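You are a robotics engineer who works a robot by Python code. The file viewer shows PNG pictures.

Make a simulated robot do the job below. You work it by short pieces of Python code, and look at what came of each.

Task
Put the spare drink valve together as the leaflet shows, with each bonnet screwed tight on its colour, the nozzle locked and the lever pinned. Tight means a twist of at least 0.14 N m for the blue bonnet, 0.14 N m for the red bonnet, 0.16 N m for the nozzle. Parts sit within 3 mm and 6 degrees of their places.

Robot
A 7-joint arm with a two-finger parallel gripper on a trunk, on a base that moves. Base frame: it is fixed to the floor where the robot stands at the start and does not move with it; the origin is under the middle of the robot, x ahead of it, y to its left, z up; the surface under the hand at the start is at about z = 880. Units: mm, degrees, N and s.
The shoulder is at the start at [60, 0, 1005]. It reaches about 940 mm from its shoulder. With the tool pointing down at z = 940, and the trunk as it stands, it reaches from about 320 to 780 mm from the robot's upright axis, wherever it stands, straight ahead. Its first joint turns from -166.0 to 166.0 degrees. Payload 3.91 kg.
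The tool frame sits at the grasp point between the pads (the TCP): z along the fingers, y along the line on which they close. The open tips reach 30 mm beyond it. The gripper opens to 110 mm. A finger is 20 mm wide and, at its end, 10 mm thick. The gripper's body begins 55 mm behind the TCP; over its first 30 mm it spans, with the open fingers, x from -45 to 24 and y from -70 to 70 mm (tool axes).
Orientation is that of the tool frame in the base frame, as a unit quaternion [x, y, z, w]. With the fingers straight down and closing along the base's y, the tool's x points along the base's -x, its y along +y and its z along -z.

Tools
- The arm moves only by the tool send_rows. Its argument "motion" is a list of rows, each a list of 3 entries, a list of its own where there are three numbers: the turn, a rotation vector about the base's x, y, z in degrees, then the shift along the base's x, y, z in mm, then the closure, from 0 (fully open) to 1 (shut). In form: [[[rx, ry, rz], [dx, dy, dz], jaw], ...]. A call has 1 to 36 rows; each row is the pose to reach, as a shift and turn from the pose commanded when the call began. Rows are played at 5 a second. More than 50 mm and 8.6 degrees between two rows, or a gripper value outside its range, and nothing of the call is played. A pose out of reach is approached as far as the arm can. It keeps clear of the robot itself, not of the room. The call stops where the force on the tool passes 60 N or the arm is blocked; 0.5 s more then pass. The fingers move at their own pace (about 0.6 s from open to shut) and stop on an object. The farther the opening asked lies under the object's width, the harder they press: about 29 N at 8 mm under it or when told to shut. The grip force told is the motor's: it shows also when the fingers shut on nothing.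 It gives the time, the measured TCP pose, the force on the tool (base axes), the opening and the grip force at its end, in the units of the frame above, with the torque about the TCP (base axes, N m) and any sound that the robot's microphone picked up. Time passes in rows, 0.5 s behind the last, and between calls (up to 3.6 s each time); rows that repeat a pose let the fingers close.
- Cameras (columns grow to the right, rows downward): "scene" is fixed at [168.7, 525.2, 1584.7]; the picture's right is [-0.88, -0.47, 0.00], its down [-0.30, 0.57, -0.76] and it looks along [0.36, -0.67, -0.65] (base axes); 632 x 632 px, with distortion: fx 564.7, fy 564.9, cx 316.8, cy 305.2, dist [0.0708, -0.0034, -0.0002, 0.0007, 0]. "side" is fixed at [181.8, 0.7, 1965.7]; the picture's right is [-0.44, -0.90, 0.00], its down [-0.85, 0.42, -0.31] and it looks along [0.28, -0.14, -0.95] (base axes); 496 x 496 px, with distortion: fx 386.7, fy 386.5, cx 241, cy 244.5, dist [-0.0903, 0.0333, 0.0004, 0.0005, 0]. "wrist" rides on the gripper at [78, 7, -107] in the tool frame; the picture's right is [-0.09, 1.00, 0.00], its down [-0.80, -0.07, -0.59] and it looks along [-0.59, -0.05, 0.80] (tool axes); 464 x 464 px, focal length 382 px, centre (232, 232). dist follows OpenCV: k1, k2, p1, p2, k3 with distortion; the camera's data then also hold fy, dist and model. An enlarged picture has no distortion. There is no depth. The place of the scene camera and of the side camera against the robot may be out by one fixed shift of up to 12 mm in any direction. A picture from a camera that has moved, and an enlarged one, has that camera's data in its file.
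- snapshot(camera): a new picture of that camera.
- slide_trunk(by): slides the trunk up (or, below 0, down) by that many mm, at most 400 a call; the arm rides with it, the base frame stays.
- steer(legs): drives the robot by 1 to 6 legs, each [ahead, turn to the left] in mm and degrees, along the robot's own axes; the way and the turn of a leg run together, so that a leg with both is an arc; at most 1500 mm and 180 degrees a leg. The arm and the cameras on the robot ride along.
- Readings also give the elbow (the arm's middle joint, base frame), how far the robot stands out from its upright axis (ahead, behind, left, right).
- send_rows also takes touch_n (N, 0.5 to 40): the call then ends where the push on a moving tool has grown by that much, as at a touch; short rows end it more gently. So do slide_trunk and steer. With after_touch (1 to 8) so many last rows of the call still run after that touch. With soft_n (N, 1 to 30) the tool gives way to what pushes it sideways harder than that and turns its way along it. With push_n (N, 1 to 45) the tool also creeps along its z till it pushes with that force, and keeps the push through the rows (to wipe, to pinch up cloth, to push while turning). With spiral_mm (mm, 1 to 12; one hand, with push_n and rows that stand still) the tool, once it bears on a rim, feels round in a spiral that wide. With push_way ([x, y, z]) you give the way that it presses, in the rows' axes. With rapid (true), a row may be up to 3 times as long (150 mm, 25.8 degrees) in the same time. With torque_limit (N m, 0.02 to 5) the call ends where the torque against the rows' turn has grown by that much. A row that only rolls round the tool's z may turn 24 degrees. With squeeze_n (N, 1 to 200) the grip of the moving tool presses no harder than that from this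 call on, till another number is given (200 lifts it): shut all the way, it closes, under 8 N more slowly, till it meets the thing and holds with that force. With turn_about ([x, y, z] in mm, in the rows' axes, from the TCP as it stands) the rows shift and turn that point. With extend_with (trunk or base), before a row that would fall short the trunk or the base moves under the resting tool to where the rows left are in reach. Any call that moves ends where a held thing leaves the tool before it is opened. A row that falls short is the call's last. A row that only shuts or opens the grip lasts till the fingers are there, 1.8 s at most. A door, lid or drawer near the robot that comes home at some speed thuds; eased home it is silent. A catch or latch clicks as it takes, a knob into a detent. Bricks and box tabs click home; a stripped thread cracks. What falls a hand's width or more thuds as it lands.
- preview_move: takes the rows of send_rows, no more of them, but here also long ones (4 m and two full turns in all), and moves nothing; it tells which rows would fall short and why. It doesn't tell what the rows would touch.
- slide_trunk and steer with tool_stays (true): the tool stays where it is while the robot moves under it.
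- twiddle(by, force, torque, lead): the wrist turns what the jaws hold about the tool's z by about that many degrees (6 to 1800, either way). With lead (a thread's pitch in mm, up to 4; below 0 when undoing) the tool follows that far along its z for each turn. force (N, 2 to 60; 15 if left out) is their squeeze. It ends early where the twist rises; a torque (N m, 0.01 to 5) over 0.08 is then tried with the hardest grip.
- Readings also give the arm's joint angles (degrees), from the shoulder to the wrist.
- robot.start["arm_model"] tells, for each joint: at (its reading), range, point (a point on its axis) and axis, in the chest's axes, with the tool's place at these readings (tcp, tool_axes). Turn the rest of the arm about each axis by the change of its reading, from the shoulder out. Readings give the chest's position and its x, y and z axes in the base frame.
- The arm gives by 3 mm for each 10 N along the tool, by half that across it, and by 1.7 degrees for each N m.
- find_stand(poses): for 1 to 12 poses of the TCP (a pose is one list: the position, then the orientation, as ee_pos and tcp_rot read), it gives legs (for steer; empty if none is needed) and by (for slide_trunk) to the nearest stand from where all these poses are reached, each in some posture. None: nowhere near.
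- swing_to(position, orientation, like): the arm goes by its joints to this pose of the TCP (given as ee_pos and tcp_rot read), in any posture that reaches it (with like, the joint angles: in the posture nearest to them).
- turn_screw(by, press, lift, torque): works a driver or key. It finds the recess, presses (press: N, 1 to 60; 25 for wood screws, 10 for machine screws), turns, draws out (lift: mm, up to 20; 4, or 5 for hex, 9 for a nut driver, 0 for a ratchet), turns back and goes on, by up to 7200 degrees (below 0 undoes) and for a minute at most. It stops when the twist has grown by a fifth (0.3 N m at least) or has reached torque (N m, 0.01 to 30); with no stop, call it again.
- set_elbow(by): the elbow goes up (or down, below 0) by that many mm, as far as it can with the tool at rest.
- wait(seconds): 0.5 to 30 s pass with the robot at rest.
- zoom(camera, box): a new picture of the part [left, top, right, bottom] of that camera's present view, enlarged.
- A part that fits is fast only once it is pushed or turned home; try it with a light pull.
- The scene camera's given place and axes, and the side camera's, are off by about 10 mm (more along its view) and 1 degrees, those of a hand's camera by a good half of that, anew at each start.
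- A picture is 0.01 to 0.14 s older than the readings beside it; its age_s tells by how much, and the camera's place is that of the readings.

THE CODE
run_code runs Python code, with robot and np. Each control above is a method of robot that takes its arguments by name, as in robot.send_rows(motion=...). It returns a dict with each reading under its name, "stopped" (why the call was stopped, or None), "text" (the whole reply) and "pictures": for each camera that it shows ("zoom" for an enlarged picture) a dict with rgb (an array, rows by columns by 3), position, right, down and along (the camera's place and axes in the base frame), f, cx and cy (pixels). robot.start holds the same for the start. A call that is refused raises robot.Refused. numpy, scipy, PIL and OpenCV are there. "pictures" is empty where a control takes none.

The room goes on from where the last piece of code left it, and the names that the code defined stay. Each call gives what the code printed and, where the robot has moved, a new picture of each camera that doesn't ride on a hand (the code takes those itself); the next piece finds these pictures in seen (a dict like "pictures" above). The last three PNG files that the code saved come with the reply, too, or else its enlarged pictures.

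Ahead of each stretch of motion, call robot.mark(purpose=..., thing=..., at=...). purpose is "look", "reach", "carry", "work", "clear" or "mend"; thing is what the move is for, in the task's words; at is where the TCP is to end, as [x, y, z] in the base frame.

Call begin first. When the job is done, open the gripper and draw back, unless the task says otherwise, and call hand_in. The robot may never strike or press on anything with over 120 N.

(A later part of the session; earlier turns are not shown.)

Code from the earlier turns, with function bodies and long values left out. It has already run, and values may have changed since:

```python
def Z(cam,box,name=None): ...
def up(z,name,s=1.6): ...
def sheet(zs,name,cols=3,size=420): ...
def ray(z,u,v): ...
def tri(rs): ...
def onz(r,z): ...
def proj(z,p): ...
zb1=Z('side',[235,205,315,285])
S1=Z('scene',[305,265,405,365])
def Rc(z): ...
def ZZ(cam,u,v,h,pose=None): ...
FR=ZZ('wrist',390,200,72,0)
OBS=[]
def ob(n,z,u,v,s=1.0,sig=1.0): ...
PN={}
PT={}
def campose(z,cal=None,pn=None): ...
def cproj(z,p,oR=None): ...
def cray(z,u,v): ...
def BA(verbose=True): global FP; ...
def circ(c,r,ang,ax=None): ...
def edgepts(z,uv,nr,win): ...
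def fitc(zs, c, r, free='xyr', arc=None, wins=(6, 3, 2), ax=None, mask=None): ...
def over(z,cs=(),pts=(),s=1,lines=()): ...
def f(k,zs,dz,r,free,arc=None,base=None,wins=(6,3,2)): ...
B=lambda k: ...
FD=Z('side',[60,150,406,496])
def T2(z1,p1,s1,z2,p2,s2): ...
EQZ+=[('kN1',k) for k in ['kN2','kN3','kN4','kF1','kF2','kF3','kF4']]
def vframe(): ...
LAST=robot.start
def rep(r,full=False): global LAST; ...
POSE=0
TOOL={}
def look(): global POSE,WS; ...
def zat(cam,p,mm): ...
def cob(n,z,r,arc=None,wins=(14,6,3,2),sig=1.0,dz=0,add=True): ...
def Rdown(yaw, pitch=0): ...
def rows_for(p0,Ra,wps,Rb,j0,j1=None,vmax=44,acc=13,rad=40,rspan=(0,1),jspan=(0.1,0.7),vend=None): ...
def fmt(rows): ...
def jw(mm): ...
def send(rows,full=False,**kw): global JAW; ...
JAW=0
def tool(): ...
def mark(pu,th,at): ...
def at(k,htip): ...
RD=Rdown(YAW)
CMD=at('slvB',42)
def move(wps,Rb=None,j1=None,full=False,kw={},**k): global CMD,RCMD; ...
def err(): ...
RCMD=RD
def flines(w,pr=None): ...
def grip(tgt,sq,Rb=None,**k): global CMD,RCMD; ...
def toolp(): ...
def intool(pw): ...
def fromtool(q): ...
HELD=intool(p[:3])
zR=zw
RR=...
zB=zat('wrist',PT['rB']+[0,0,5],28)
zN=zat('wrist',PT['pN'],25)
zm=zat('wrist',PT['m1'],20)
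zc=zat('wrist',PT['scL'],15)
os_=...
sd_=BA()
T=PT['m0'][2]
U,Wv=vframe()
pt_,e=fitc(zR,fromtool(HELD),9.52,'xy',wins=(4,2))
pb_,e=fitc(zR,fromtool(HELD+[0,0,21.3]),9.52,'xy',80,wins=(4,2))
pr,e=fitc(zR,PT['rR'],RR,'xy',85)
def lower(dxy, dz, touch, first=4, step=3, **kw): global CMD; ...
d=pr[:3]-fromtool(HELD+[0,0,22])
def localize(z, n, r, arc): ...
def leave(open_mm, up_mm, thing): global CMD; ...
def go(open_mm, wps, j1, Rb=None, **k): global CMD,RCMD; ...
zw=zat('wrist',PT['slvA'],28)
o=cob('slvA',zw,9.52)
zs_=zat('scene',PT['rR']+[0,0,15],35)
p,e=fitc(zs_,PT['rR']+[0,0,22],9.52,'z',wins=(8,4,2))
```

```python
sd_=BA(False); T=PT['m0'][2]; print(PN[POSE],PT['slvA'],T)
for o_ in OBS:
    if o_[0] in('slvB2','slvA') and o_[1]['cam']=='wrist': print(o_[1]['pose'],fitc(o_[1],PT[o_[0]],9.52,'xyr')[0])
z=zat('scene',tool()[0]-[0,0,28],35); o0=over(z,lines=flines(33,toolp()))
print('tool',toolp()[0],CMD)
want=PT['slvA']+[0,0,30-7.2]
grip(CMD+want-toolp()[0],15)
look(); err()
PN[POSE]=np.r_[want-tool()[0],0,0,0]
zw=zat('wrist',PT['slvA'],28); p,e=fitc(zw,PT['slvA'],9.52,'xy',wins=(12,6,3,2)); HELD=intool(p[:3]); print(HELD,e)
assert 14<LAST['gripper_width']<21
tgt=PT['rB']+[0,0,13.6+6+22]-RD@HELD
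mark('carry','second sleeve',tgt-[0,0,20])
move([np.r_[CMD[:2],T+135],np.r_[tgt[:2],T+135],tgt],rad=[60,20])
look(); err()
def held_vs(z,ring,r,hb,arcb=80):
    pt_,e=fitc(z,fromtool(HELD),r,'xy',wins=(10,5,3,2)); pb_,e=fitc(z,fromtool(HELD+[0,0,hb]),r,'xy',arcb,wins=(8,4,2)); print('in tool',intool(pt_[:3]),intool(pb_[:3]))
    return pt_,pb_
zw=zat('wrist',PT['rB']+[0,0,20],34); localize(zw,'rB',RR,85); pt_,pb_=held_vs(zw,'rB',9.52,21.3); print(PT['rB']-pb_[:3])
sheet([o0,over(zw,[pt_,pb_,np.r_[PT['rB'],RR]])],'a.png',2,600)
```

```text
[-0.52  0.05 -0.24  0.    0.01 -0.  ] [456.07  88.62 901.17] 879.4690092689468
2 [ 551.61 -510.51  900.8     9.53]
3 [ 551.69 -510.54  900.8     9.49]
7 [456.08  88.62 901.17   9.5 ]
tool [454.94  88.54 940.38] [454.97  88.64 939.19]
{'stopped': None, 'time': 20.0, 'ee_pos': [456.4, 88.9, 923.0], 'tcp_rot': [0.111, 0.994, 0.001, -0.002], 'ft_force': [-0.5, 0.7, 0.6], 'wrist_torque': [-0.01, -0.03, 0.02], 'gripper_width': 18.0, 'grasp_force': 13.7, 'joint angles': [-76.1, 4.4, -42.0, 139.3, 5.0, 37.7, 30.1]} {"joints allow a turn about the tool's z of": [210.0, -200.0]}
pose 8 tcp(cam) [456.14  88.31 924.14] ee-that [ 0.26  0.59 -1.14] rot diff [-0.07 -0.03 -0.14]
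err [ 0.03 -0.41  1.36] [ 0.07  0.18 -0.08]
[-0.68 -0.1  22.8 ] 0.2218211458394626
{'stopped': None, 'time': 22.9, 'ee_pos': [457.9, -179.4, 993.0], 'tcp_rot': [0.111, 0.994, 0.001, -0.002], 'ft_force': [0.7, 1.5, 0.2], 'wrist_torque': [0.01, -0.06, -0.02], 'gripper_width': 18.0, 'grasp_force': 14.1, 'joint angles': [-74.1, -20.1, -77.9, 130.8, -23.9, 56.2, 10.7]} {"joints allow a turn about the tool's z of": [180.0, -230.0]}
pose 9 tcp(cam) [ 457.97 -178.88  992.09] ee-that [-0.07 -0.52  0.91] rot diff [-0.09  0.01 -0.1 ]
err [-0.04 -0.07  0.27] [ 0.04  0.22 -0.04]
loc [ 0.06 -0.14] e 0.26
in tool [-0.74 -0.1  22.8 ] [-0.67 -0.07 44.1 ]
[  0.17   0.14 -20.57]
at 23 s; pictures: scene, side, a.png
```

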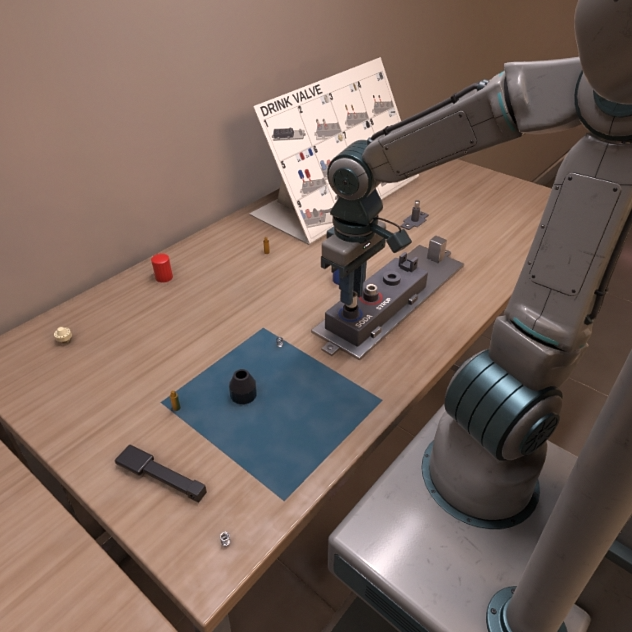

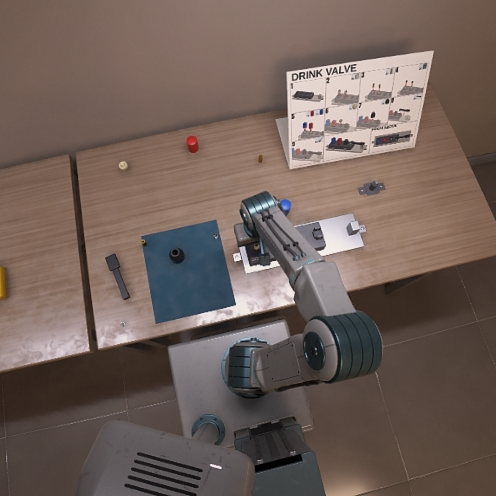

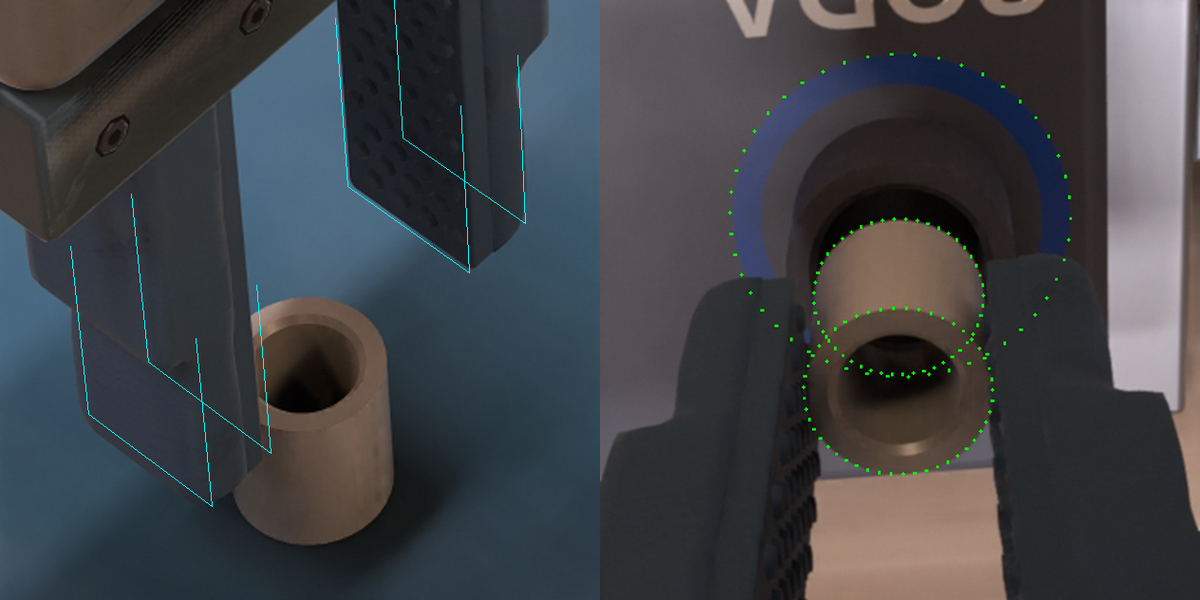

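```python
zs_=zat('scene',PT['rB']+[0,0,20],35)
pj,e=fitc([zs_,zw],pb_[:3],9.5,'xyz',80,(8,4,2)); print(PT['rB']-pj[:3],e)
d=PT['rB']-0.5*(pj[:3]+pb_[:3]); assert np.linalg.norm(d[:2])<1.5
o0=over(zs_,[pj])
lower(d[:2],-d[2]-0.7+0.6,4)
look(); err()
zw=zat('wrist',PT['rB']+[0,0,12],30); localize(zw,'rB',RR,85); p,e=fitc(zw,PT['rB']+[0,0,22],9.52,'z',wins=(8,4,2)); print('top',p[2]-PT['rB'][2])
sheet([o0,over(zw,[p])],'a.png',2,600)
```

```text
[  0.71  -0.08 -22.07] 0.3247268055417727
{'stopped': None, 'time': 25.0, 'ee_pos': [457.2, -176.9, 971.9], 'tcp_rot': [0.112, 0.994, 0.001, -0.002], 'ft_force': [-0.4, -0.9, 3.6], 'wrist_torque': [-0.04, -0.02, -0.04], 'gripper_width': 18.0, 'grasp_force': 14.2, 'joint angles': [-79.2, -19.0, -84.4, 132.7, -24.3, 52.1, 10.6]} {"joints allow a turn about the tool's z of": [260.0, -230.0]}
pose 10 tcp(cam) [ 458.45 -179.65  971.06] ee-that [-1.25  2.75  0.84] rot diff [ 0.03 -0.08  0.01]
err [-0.01 -0.87  0.46] [ 0.17  0.13 -0.05]
loc [-0.04  0.64] e 0.24
top 21.511696931519054
at 25 s; pictures: scene, side, a.png
```

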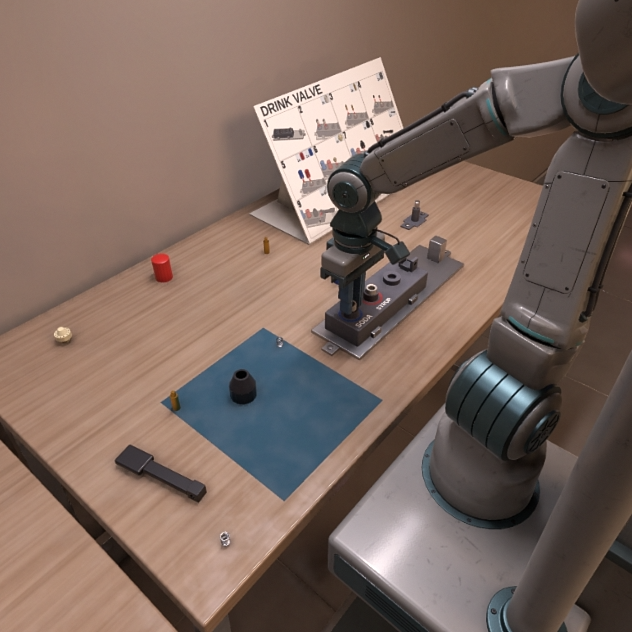

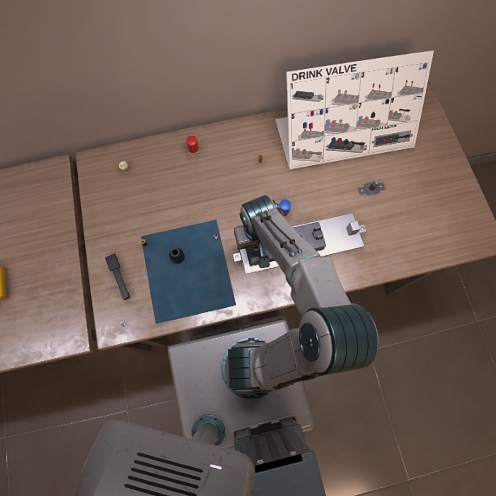

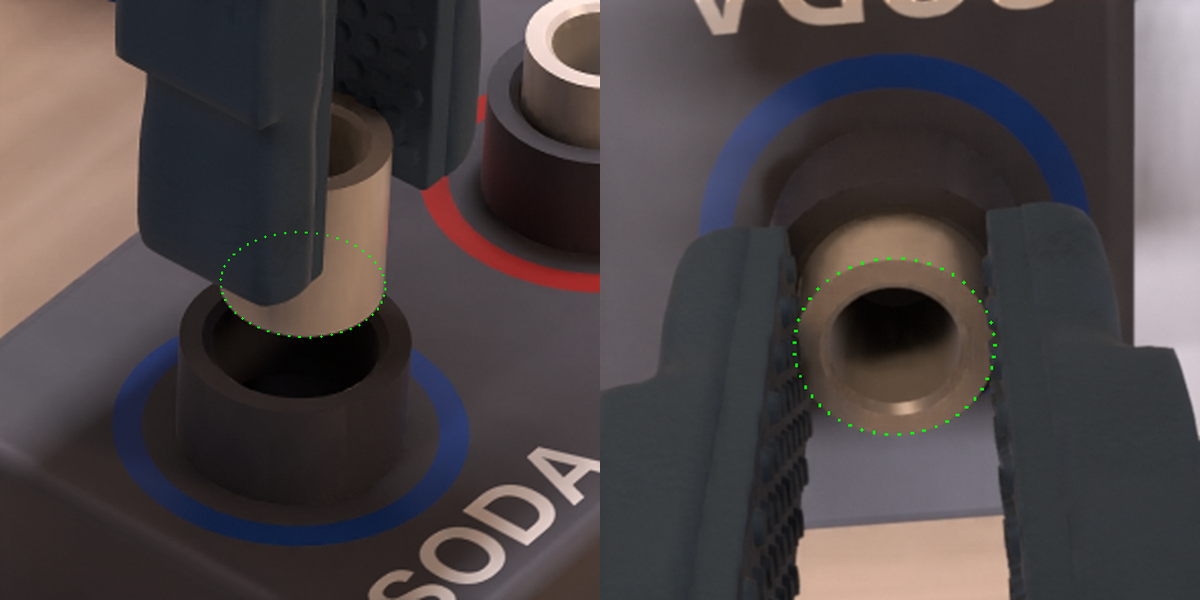

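```python
for k in('plA','plB'):
    p,e=fitc(B(k),PT[k]-[0,0,8],6.03,'xyz'); PT[k+'s']=p[:3]; print(k,p,p[2]-T,e)
    for z in B(k): cob(k+'s',z,6.03,None,(3,2),1)
EQZ.append(('plAs','plBs'))
leave(30,0,'second sleeve')
mark('reach','first plunger',at('plAs',23))
go(30,[np.r_[CMD[:2],T+140],at('plAs',95),at('plAs',44)],26,rad=[30,40])
look(); err()
zw=zat('wrist',PT['plAs'],25); o=cob('plAs',zw,6.03,110,(24,12,6,3,2))
zs_=zat('scene',PT['rB']+[0,0,15],35); p,e=fitc(zs_,PT['rB']+[0,0,22],9.52,'z',wins=(8,4,2)); print('top',p[2]-PT['rB'][2])
sheet([o,over(zs_,[p])],'a.png',2,600)
```

```text
plA [625.3  100.25 909.53   6.03] 30.05802525399747 0.058764268411939394
plAs shift [0.02 0.01] e 0.02
plAs shift [-0.1  -0.04] e 0.05
plB [ 723.53 -329.12  909.55    6.03] 30.07631018042605 0.1968875366226358
plBs shift [ 0.04 -0.01] e 0.17
plBs shift [-0.08 -0.01] e 0.14
{'stopped': None, 'time': 25.6, 'ee_pos': [458.6, -177.9, 970.9], 'tcp_rot': [0.111, 0.994, 0.001, -0.002], 'ft_force': [0.8, 0.0, 0.0], 'wrist_torque': [0.0, -0.01, -0.02], 'gripper_width': 30.0, 'grasp_force': 0.0, 'joint angles': [-79.4, -19.0, -84.6, 132.8, -24.3, 51.9, 10.6]} {'mean force': [-0.17, -0.02, 1.05], "joints allow a turn about the tool's z of": [260.0, -230.0]}
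{'stopped': None, 'time': 28.8, 'ee_pos': [626.1, 101.0, 952.7], 'tcp_rot': [0.112, 0.994, 0.0, -0.003], 'ft_force': [0.0, -0.4, 0.4], 'wrist_torque': [0.04, 0.02, -0.01], 'gripper_width': 26.9, 'grasp_force': 0.1, 'joint angles': [-160.6, -36.8, -114.5, 107.9, -38.2, 61.3, 61.8]} {"joints allow a turn about the tool's z of": [110.0, -260.0]}
pose 11 tcp(cam) [626.49 100.17 952.41] ee-that [-0.39  0.83  0.29] rot diff [-0.01 -0.13 -0.  ]
err [ 1.18 -0.08 -1.06] [ 0.03  0.21 -0.06]
plAs shift [ 0.43 -0.62] e 0.21
top 21.718570563095682
at 29 s; pictures: scene, side, a.png
```

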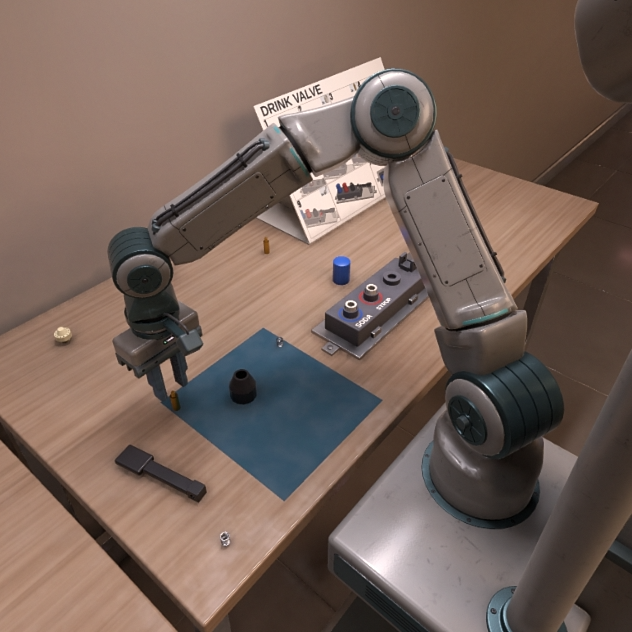

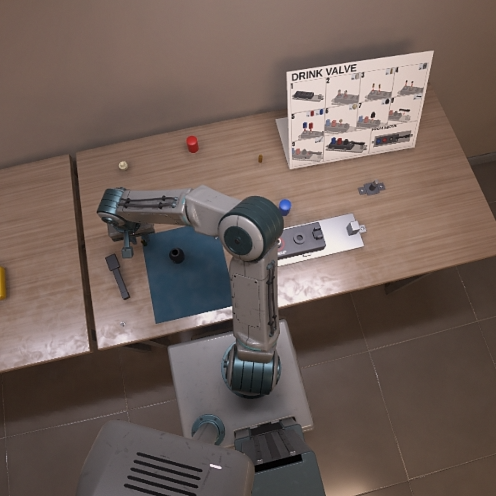

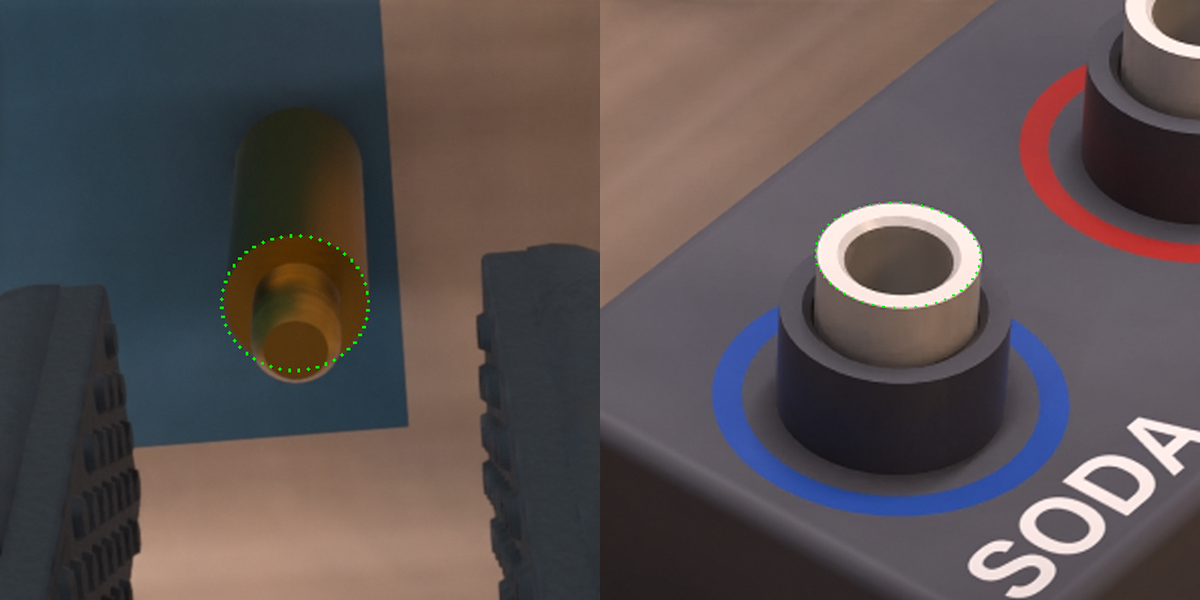

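```python
ob('m0',zw,408.5,427,600/464,2)
sd_=BA(False); T=PT['m0'][2]; print(PN[POSE],PT['plAs'],T,toolp()[0],CMD)
def zfix():
    # best guess of the true height: both readings and the command
    p,R,ee=TOOL[POSE]; return 0.3*(ee[2]-p[2])+0.3*(CMD[2]+0.4-p[2])
def localize(z,n,r,arc,dz=None):
    PN[POSE]=np.zeros(6); PN[POSE][2]=zfix() if dz is None else dz
    p,e=fitc(z,PT[n],r,'xy',arc,(16,8,4,2)); PN[POSE][:2]=PT[n][:2]-p[:2]; print('loc',PN[POSE][:3],'e %.2f'%e)
def take_plunger(k,ring,name,H=150):
    global HELD,zw,zs_,pt_,pb_,pj,psl
    want=PT[k]+[0,0,30-7.0]
    grip(CMD+want-toolp()[0],12)
    look(); err(); PN[POSE]=np.r_[want-tool()[0],0,0,0]
    zw=zat('wrist',PT[k],25); p,e=fitc(zw,PT[k],6.03,'xy',110,wins=(14,6,3,2)); HELD=intool(p[:3]); print(HELD,e); o0=over(zw,[p])
    up(o0,'a.png',1)
    assert 8.5<LAST['gripper_width']<13
    tgt=PT[ring]+[0,0,22+6+30]-RD@HELD
    mark('carry',name,tgt-[0,0,28])
    move([np.r_[CMD[:2],T+H],np.r_[tgt[:2],T+H],tgt],rad=[60,20])
    look(); err()
    zw=zat('wrist',PT[ring]+[0,0,25],34); localize(zw,ring,RR,85)
    pt_,e=fitc(zw,fromtool(HELD),6.03,'xy',110,wins=(8,4,2)); pb_,e=fitc(zw,fromtool(HELD+[0,0,29.5]),6.0,'xy',80,wins=(6,3,2)); print('in tool',intool(pt_[:3]),intool(pb_[:3]))
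    psl,e=fitc(zw,PT[ring]+[0,0,21.8],9.52,'xy',90,wins=(5,3,2)); print('sleeve off',psl[:3]-PT[ring])
    zs_=zat('scene',PT[ring]+[0,0,28],35); pj,e=fitc([zs_,zw],pb_[:3],6.0,'xyz',80,(8,4,2)); print(psl[:3]-pb_[:3],psl[:3]-pj[:3])
    sheet([o0,over(zw,[pt_,pb_,psl]),over(zs_,[pj,psl])],'a.png',3,500)
take_plunger('plAs','rB','first plunger')
```

```text
[-0.19  0.28 -0.09  0.    0.    0.  ] [625.47  99.96 909.55] 879.5746973028745 [626.3  100.46 952.31] [625.3  100.25 953.47]
{'stopped': None, 'time': 31.2, 'ee_pos': [623.9, 99.0, 934.4], 'tcp_rot': [0.112, 0.994, 0.0, -0.003], 'ft_force': [-0.6, 0.8, 0.9], 'wrist_torque': [-0.03, 0.01, 0.02], 'gripper_width': 10.8, 'grasp_force': 11.5, 'joint angles': [-159.9, -40.2, -112.9, 109.5, -42.8, 60.8, 65.5]} {"joints allow a turn about the tool's z of": [110.0, -260.0]}
pose 12 tcp(cam) [623.44  99.5  933.77] ee-that [ 0.46 -0.5   0.63] rot diff [-0.   -0.17 -0.07]
err [-1.03 -0.24  0.06] [ 0.04  0.17 -0.12]
[ 0.14 -0.02 23.  ] 0.18686583026947207
{'stopped': None, 'time': 34.2, 'ee_pos': [458.5, -180.7, 1009.9], 'tcp_rot': [0.111, 0.994, 0.0, -0.003], 'ft_force': [-0.3, 0.2, -0.6], 'wrist_torque': [0.0, 0.01, 0.01], 'gripper_width': 10.8, 'grasp_force': 11.6, 'joint angles': [-82.8, -40.7, -72.4, 129.2, -41.0, 71.3, 31.2]} {"joints allow a turn about the tool's z of": [180.0, -230.0]}
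pose 13 tcp(cam) [ 459.08 -179.   1008.34] ee-that [-0.58 -1.7   1.56] rot diff [ 0.06 -0.17 -0.11]
err [ 0.18  0.16 -0.13] [ 0.1   0.17 -0.05]
loc [-1.06 -1.03  0.63] e 0.21
in tool [ 0.09  0.   23.  ] [-0.26  0.16 52.5 ]
sleeve off [-0.38  0.05 21.8 ]
[ 0.22  0.74 -7.19] [-0.41  0.76 -6.19]
at 34 s; pictures: scene, side, a.png
```

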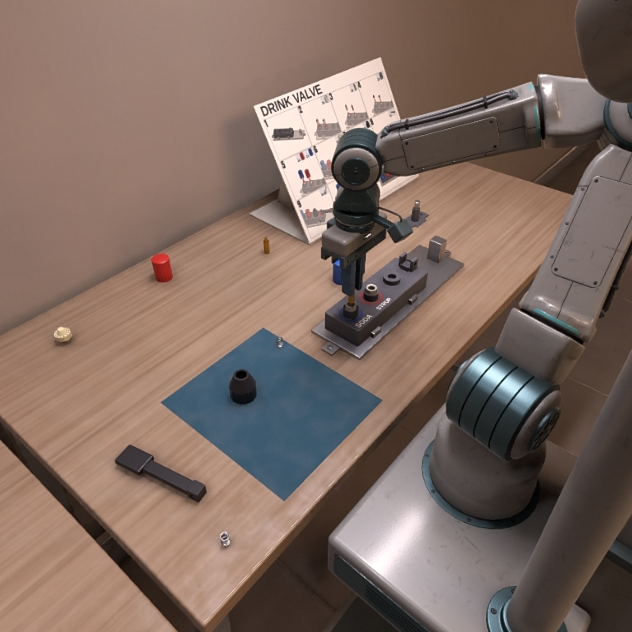

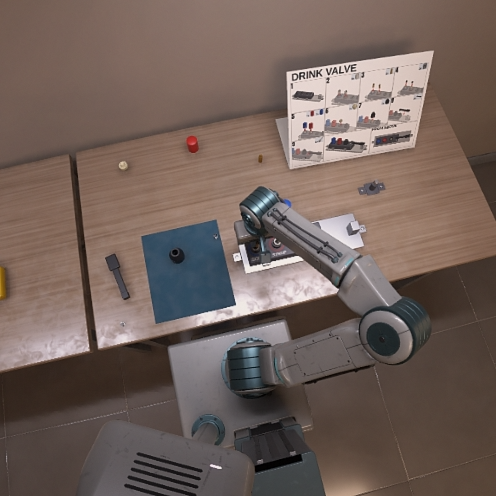

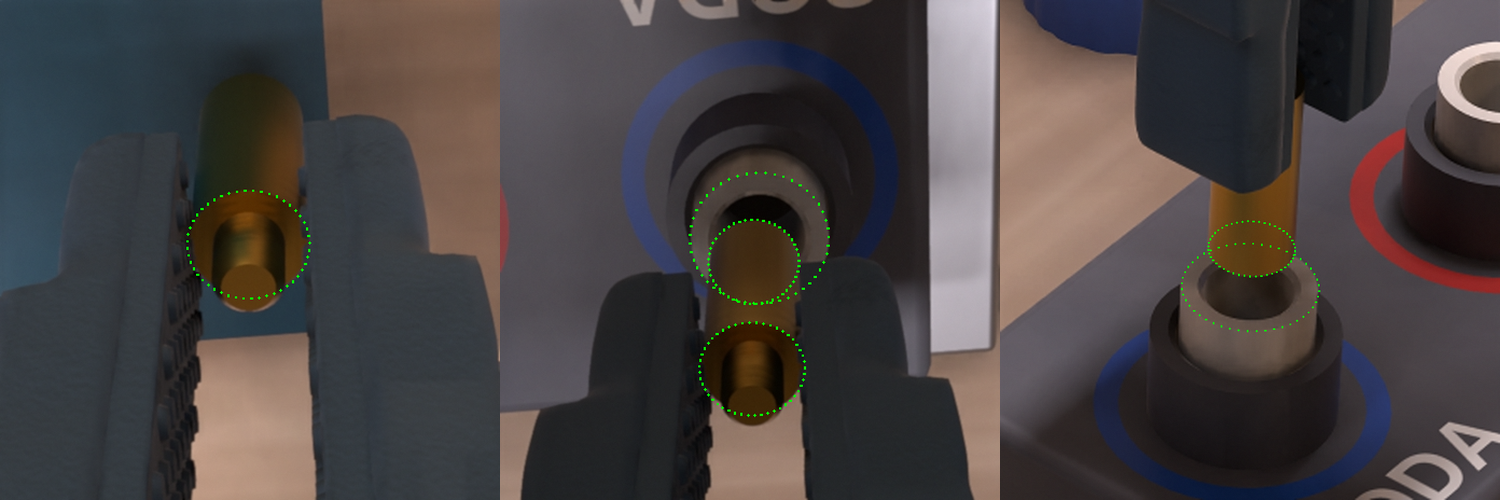

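```python
def put_plunger(ring):
    global zw
    d=0.5*(PT[ring]+np.r_[psl[:2],PT[ring][2]])-0.5*(pj[:3]+pb_[:3]); print(d); assert np.linalg.norm(d[:2])<2.5
    lower(d[:2],-d[2]-0.5+0.5,4,step=4)
    look(); err()
    zw=zat('wrist',PT[ring]+[0,0,15],30); localize(zw,ring,RR,85); p,e=fitc(zw,PT[ring]+[0,0,30],6.03,'z',110,wins=(8,4,2)); print('top',p[2]-PT[ring][2],fromtool(HELD)-PT[ring])
    sheet([over(zw,[p]),zat('scene',PT[ring]+[0,0,20],35)],'a.png',2,500)
put_plunger('rB')
```

```text
[  0.09   0.73 -28.49]
{'stopped': "stopped in row 10: the force on the tool changed by as much as was asked; the commanded pose now lies on the row's line, as far along as the tool got", 'time': 36.9, 'ee_pos': [459.0, -178.1, 981.8], 'tcp_rot': [0.112, 0.994, 0.0, -0.003], 'ft_force': [0.6, 0.6, 1.7], 'wrist_torque': [0.0, 0.03, 0.0], 'gripper_width': 10.8, 'grasp_force': 11.7, 'joint angles': [-85.1, -40.7, -76.7, 131.6, -43.5, 67.3, 32.8]} {"joints allow a turn about the tool's z of": [180.0, -230.0], 'stopped in row 10': "the force on the tool changed by as much as was asked; the commanded pose now lies on the row's line, as far along as the tool got"}
time: 36.9
ee_pos: [459.0, -178.1, 981.8]
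tcp_rot: [0.112, 0.994, 0.0, -0.003]
ft_force: [0.6, 0.6, 1.7]
wrist_torque: [0.0, 0.03, 0.0]
gripper_width: 10.8
grasp_force: 11.7
joint angles: [-85.1, -40.7, -76.7, 131.6, -43.5, 67.3, 32.8]
elbow: [141.5, -265.0, 1297.9]
joints allow a turn about the tool's z of: [180.0, -230.0]
trunk travel left (down, up): [-450.0, 160.0]
robot x, y, heading: [116.3, -13.9, -12.8]
stands out: [424.0, 258.0, 258.0, 326.0]
chest position: [119.5, -13.2, 1005.9]
chest axes: [[0.9746, -0.224, 0.0], [0.224, 0.9746, 0.0], [0.0, 0.0, 1.0]]
stopped in row 10: the force on the tool changed by as much as was asked; the commanded pose now lies on the row's line, as far along as the tool got
pose 14 tcp(cam) [ 458.71 -177.77  980.09] ee-that [ 0.29 -0.33  1.71] rot diff [-0.   -0.11 -0.12]
err [-0.28  0.66  0.1 ] [ 0.03  0.23 -0.18]
loc [ 0.97 -1.05  0.6 ] e 0.27
top 31.32086412541082 [ 0.68  0.35 30.21]
at 37 s; pictures: scene, side, a.png
```

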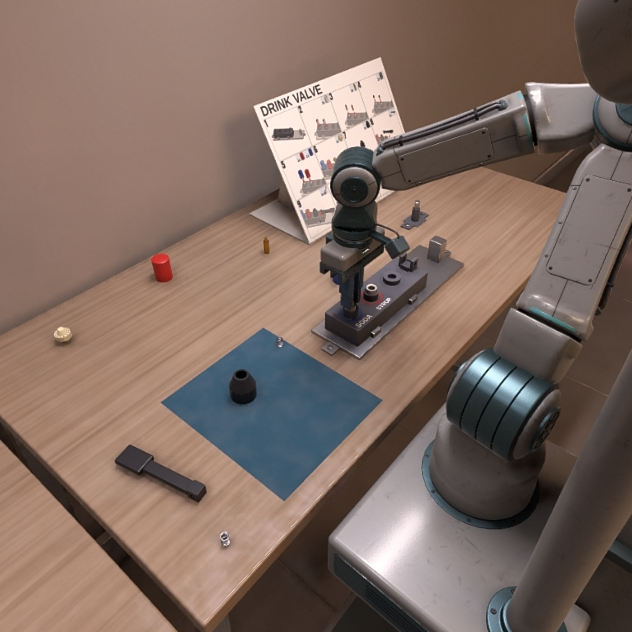

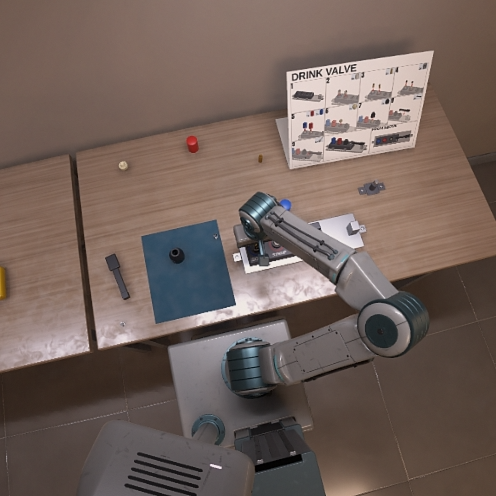

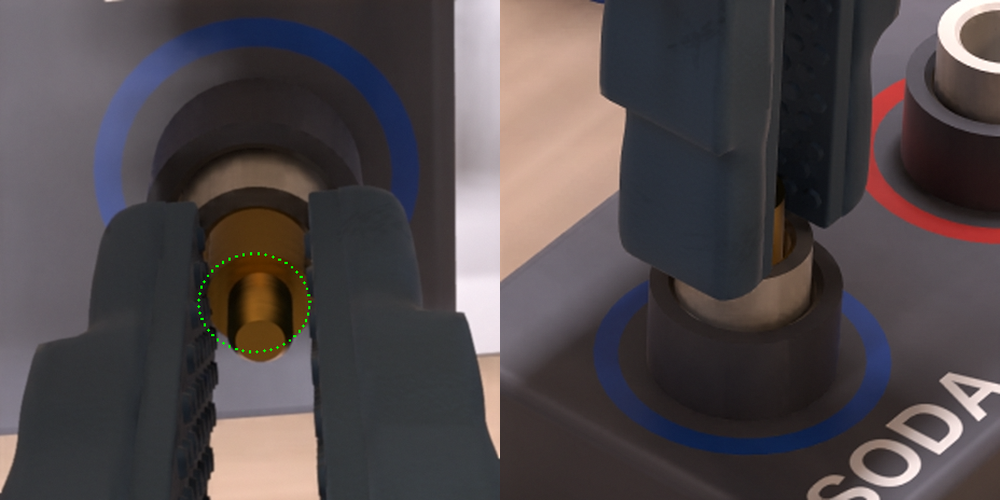

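```python
a=onz(cray(FD,656/2,60/2),T)
zd=Z('side',[280,35,440,195]); zd['cam']='side'; b=onz(cray(zd,22,125),1145)
print(a,b,(a-PT['plBs'])@U,(b-PT['plBs'])@U)
assert (a-PT['plBs'])@U>80
CMD[2]+=0.3
leave(26,0,'first plunger')
mark('reach','second plunger',at('plBs',23))
go(26,[np.r_[CMD[:2],T+150],at('plBs',100),at('plBs',44)],26,rad=[25,40])
look(); err()
zw=zat('wrist',PT['plBs'],25); o=cob('plBs',zw,6.03,110,(24,12,6,3,2))
zs_=zat('scene',PT['rB']+[0,0,20],35); p,e=fitc(zs_,PT['rB']+[0,0,30],6.03,'z',110,wins=(8,4,2)); print('top',p[2]-PT['rB'][2])
sheet([o,over(zs_,[p])],'a.png',2,600)
```

```text
[ 656.69 -402.19  879.57] [ 802.12 -434.76 1145.  ] 85.7490076515397 85.6740729407109
{'stopped': None, 'time': 37.4, 'ee_pos': [459.0, -178.1, 981.7], 'tcp_rot': [0.112, 0.994, 0.0, -0.003], 'ft_force': [-0.1, 0.4, 0.7], 'wrist_torque': [0.04, -0.02, 0.01], 'gripper_width': 26.0, 'grasp_force': 0.1, 'joint angles': [-85.1, -40.7, -76.7, 131.6, -43.6, 67.2, 32.8]} {'mean force': [0.16, -0.01, 0.57], "joints allow a turn about the tool's z of": [180.0, -230.0]}
{'stopped': None, 'time': 40.4, 'ee_pos': [723.8, -329.9, 955.9], 'tcp_rot': [0.112, 0.994, 0.0, -0.003], 'ft_force': [0.1, 0.0, 0.3], 'wrist_torque': [-0.01, -0.01, 0.02], 'gripper_width': 26.0, 'grasp_force': 0.0, 'joint angles': [-132.2, -61.2, -110.1, 69.0, -55.9, 84.0, 14.0]} {"joints allow a turn about the tool's z of": [170.0, -190.0]}
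pose 15 tcp(cam) [ 723.59 -329.42  954.92] ee-that [ 0.21 -0.48  0.98] rot diff [-0.08 -0.19 -0.05]
err [ 0.09 -0.12  1.35] [-0.05  0.15 -0.1 ]
plBs shift [-0.31 -0.07] e 0.14
top 30.055364845008967
at 40 s; pictures: scene, side, a.png
```

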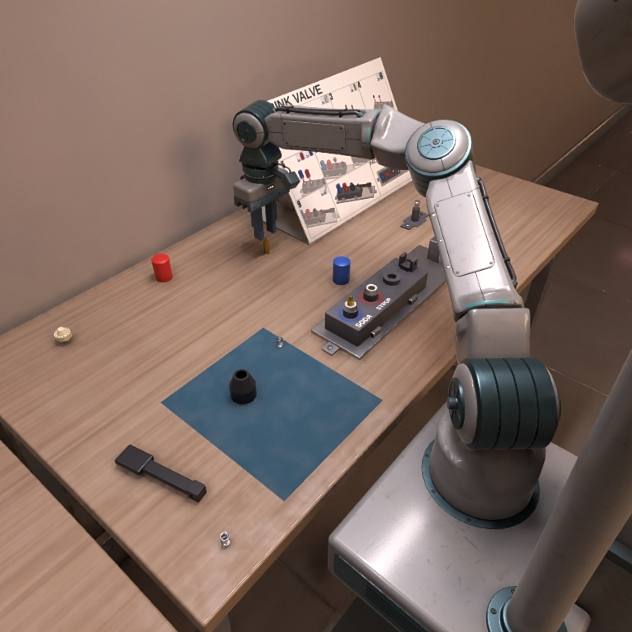

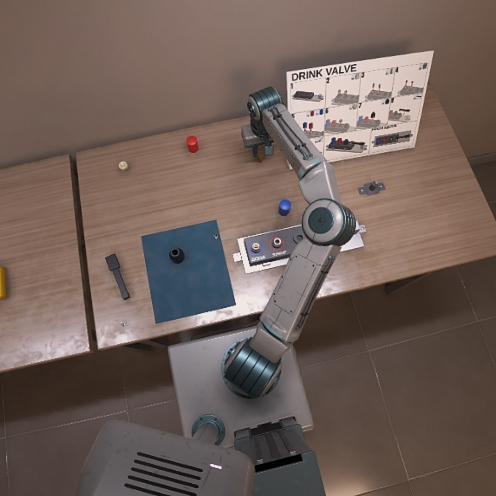

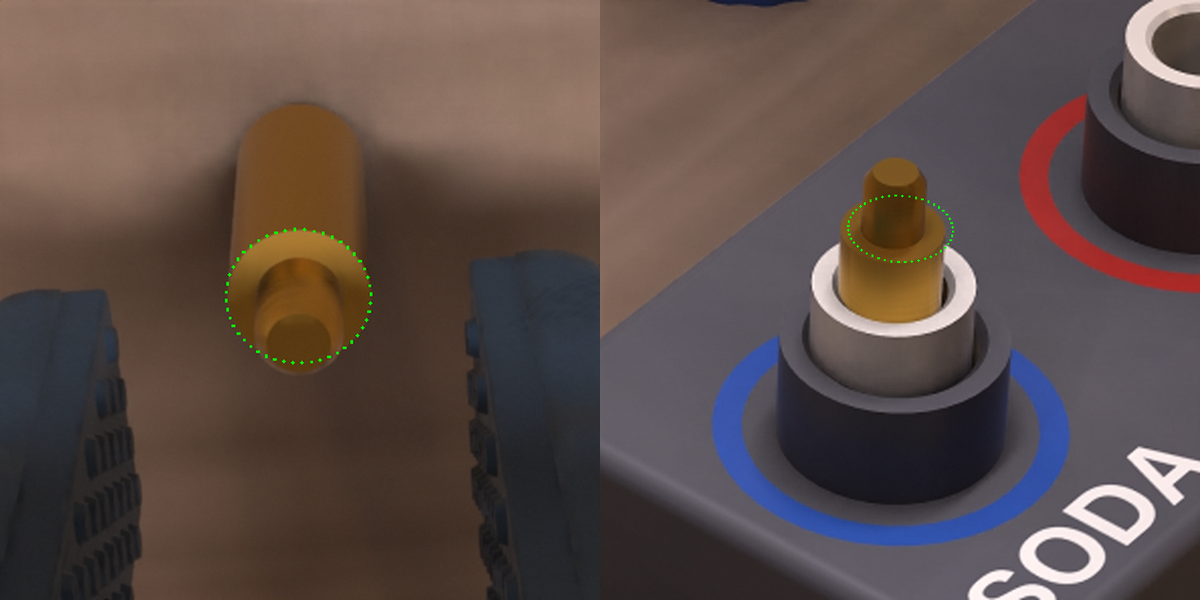

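```python
sd_=BA(False); T=PT['m0'][2]; print(PN[POSE],PT['plBs'],T,toolp()[0],CMD)
take_plunger('plBs','rR','second plunger')
```

```text
[ 0.16  0.06  0.06  0.   -0.    0.  ] [ 723.41 -329.32  909.55] 879.5683696663024 [ 723.76 -329.36  954.99] [ 723.5  -329.3   953.57]
{'stopped': None, 'time': 42.6, 'ee_pos': [722.4, -328.8, 933.7], 'tcp_rot': [0.112, 0.994, 0.0, -0.003], 'ft_force': [-0.1, -0.4, 0.4], 'wrist_torque': [-0.04, -0.02, 0.0], 'gripper_width': 11.0, 'grasp_force': 11.0, 'joint angles': [-131.9, -62.4, -110.9, 70.8, -56.8, 81.9, 14.9]} {"joints allow a turn about the tool's z of": [170.0, -190.0]}
pose 16 tcp(cam) [ 723.14 -329.64  933.48] ee-that [-0.74  0.84  0.22] rot diff [ 0.07 -0.13 -0.13]
err [-0.01 -0.38  2.35] [ 0.11  0.21 -0.19]
[-0.1   0.02 23.  ] 0.17276109879871482
{'stopped': None, 'time': 45.4, 'ee_pos': [445.8, -237.7, 1008.9], 'tcp_rot': [0.112, 0.994, 0.0, -0.003], 'ft_force': [0.3, -0.4, -0.8], 'wrist_torque': [-0.02, 0.01, -0.02], 'gripper_width': 11.0, 'grasp_force': 10.9, 'joint angles': [-77.4, -41.4, -76.0, 125.8, -42.5, 72.4, 21.5]} {"joints allow a turn about the tool's z of": [190.0, -220.0]}
pose 17 tcp(cam) [ 444.77 -236.09 1009.01] ee-that [ 1.03 -1.61 -0.11] rot diff [-0.05 -0.11  0.01]
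err [-0.64  1.52  0.57] [-0.01  0.23 -0.05]
loc [ 0.22 -1.32 -0.08] e 0.18
in tool [-0.15 -0.01 23.  ] [-0.46  0.04 52.5 ]
sleeve off [-0.28 -0.28 21.8 ]
[-0.01 -0.41 -7.18] [-0.31 -0.37 -6.6 ]
at 45 s; pictures: scene, side, a.png
```

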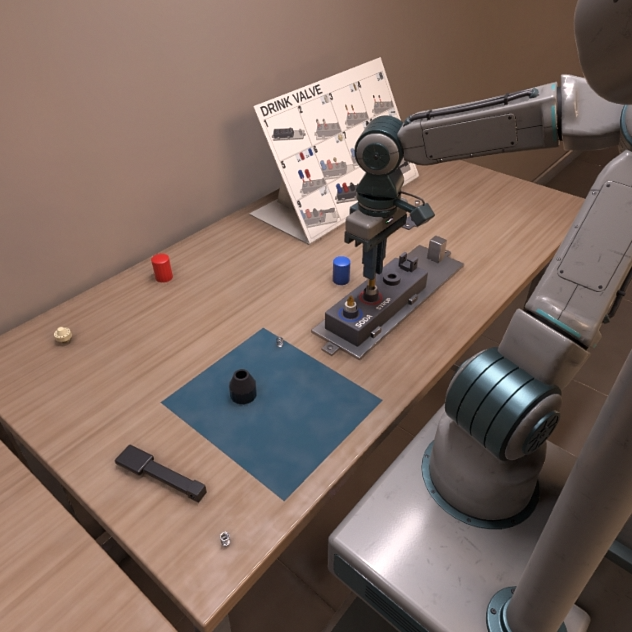

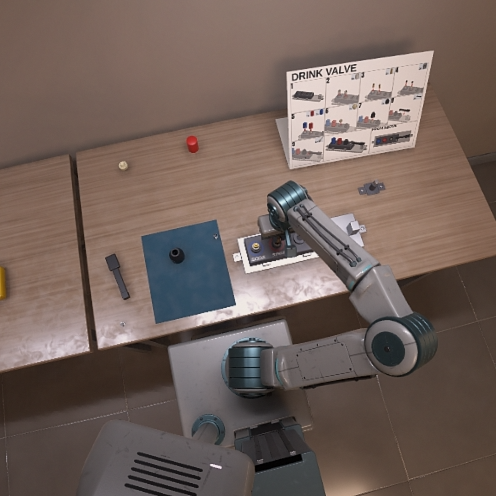

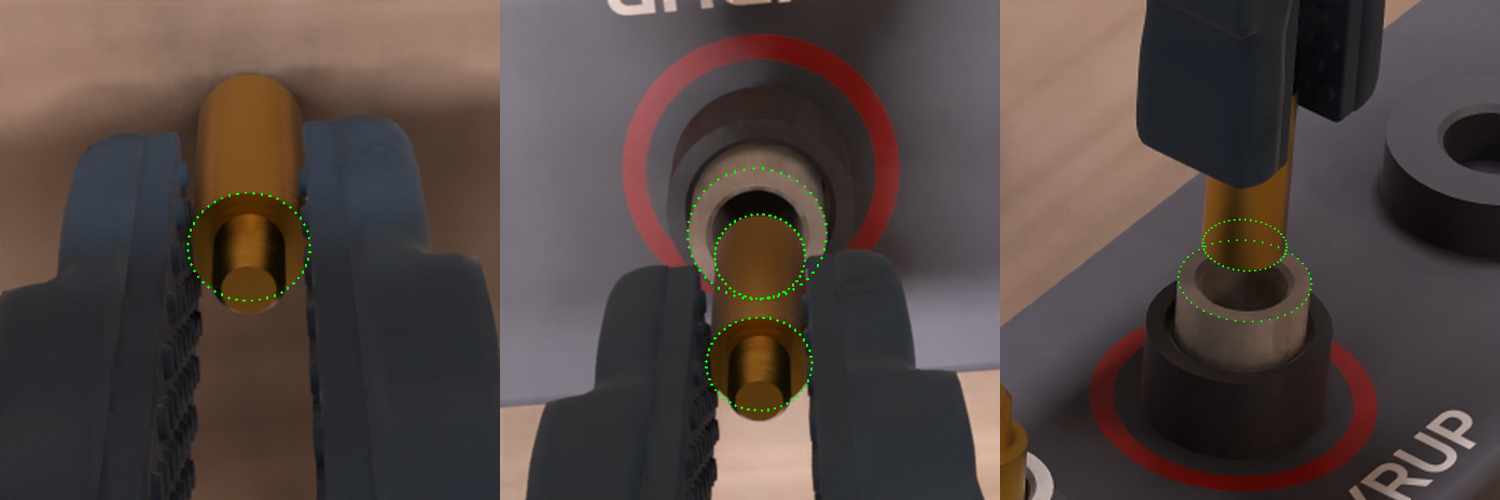

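```python
put_plunger('rR')
assert abs((fromtool(HELD)-PT['rR'])[2]-30)<1.6
CMD[2]+=0.3
leave(26,0,'second plunger')
mark('reach','first spring',at('sprA',4))
go(26,[np.r_[CMD[:2],T+150],at('sprA',100),at('sprA',24)],26,rad=[22,50])
look(); err()
zw=zat('wrist',PT['sprA'],22); o=over(zw,[np.r_[PT['sprA'],5.4],np.r_[PT['sprA'][:2],T,5.4]])
zs_=zat('scene',(PT['rB']+PT['rR'])/2+[0,0,20],50); zd_=zat('side',(PT['rB']+PT['rR'])/2+[0,0,20],55)
PL={}
for k in('rB','rR'):
    PL[k],e=fitc([zs_,zd_],PT[k]+[0,0,30],6.03,'xyz',110,wins=(8,4,2)); print(k,PL[k][:3]-PT[k],e)
sheet([o,over(zs_,PL.values()),over(zd_,PL.values())],'b.png',3,500)
```

```text
[ -0.02  -0.25 -28.69]
{'stopped': None, 'time': 47.8, 'ee_pos': [446.1, -238.5, 981.9], 'tcp_rot': [0.112, 0.994, 0.0, -0.003], 'ft_force': [0.7, -0.3, 0.3], 'wrist_torque': [0.03, 0.03, 0.02], 'gripper_width': 11.0, 'grasp_force': 11.0, 'joint angles': [-79.6, -42.3, -80.2, 128.3, -45.5, 68.7, 23.3]} {"joints allow a turn about the tool's z of": [190.0, -220.0]}
pose 18 tcp(cam) [ 445.8  -238.42  981.73] ee-that [ 0.3  -0.08  0.17] rot diff [ 0.01  0.   -0.09]
err [ 0.41 -0.56  1.98] [ 0.04  0.35 -0.15]
loc [-0.35  0.56 -0.43] e 0.16
top 30.967685150774628 [-0.1  -0.23 30.87]
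{'stopped': None, 'time': 48.4, 'ee_pos': [446.0, -238.5, 981.8], 'tcp_rot': [0.112, 0.994, 0.0, -0.003], 'ft_force': [0.8, -1.1, -0.6], 'wrist_torque': [0.0, 0.0, 0.0], 'gripper_width': 26.2, 'grasp_force': 0.0, 'joint angles': [-79.6, -42.3, -80.2, 128.3, -45.5, 68.7, 23.3]} {'mean force': [-0.19, 0.49, -0.16], "joints allow a turn about the tool's z of": [190.0, -220.0]}
{'stopped': None, 'time': 50.8, 'ee_pos': [554.5, -96.6, 936.4], 'tcp_rot': [0.112, 0.994, 0.001, -0.002], 'ft_force': [0.6, 0.3, -0.6], 'wrist_torque': [-0.01, 0.02, -0.01], 'gripper_width': 26.2, 'grasp_force': 0.1, 'joint angles': [-119.8, -35.5, -100.9, 124.5, -43.0, 56.6, 43.7]} {"joints allow a turn about the tool's z of": [160.0, -240.0]}
pose 19 tcp(cam) [555.48 -96.97 935.6 ] ee-that [-0.98  0.37  0.8 ] rot diff [-0.   -0.18 -0.11]
err [0.43 0.23 2.03] [ 0.14  0.03 -0.17]
rB [ 0.87  0.15 29.73] 0.2513241718755977
rR [ 0.69 -0.54 29.23] 0.12889947557021453
at 51 s; pictures: scene, side, a.png, b.png
```

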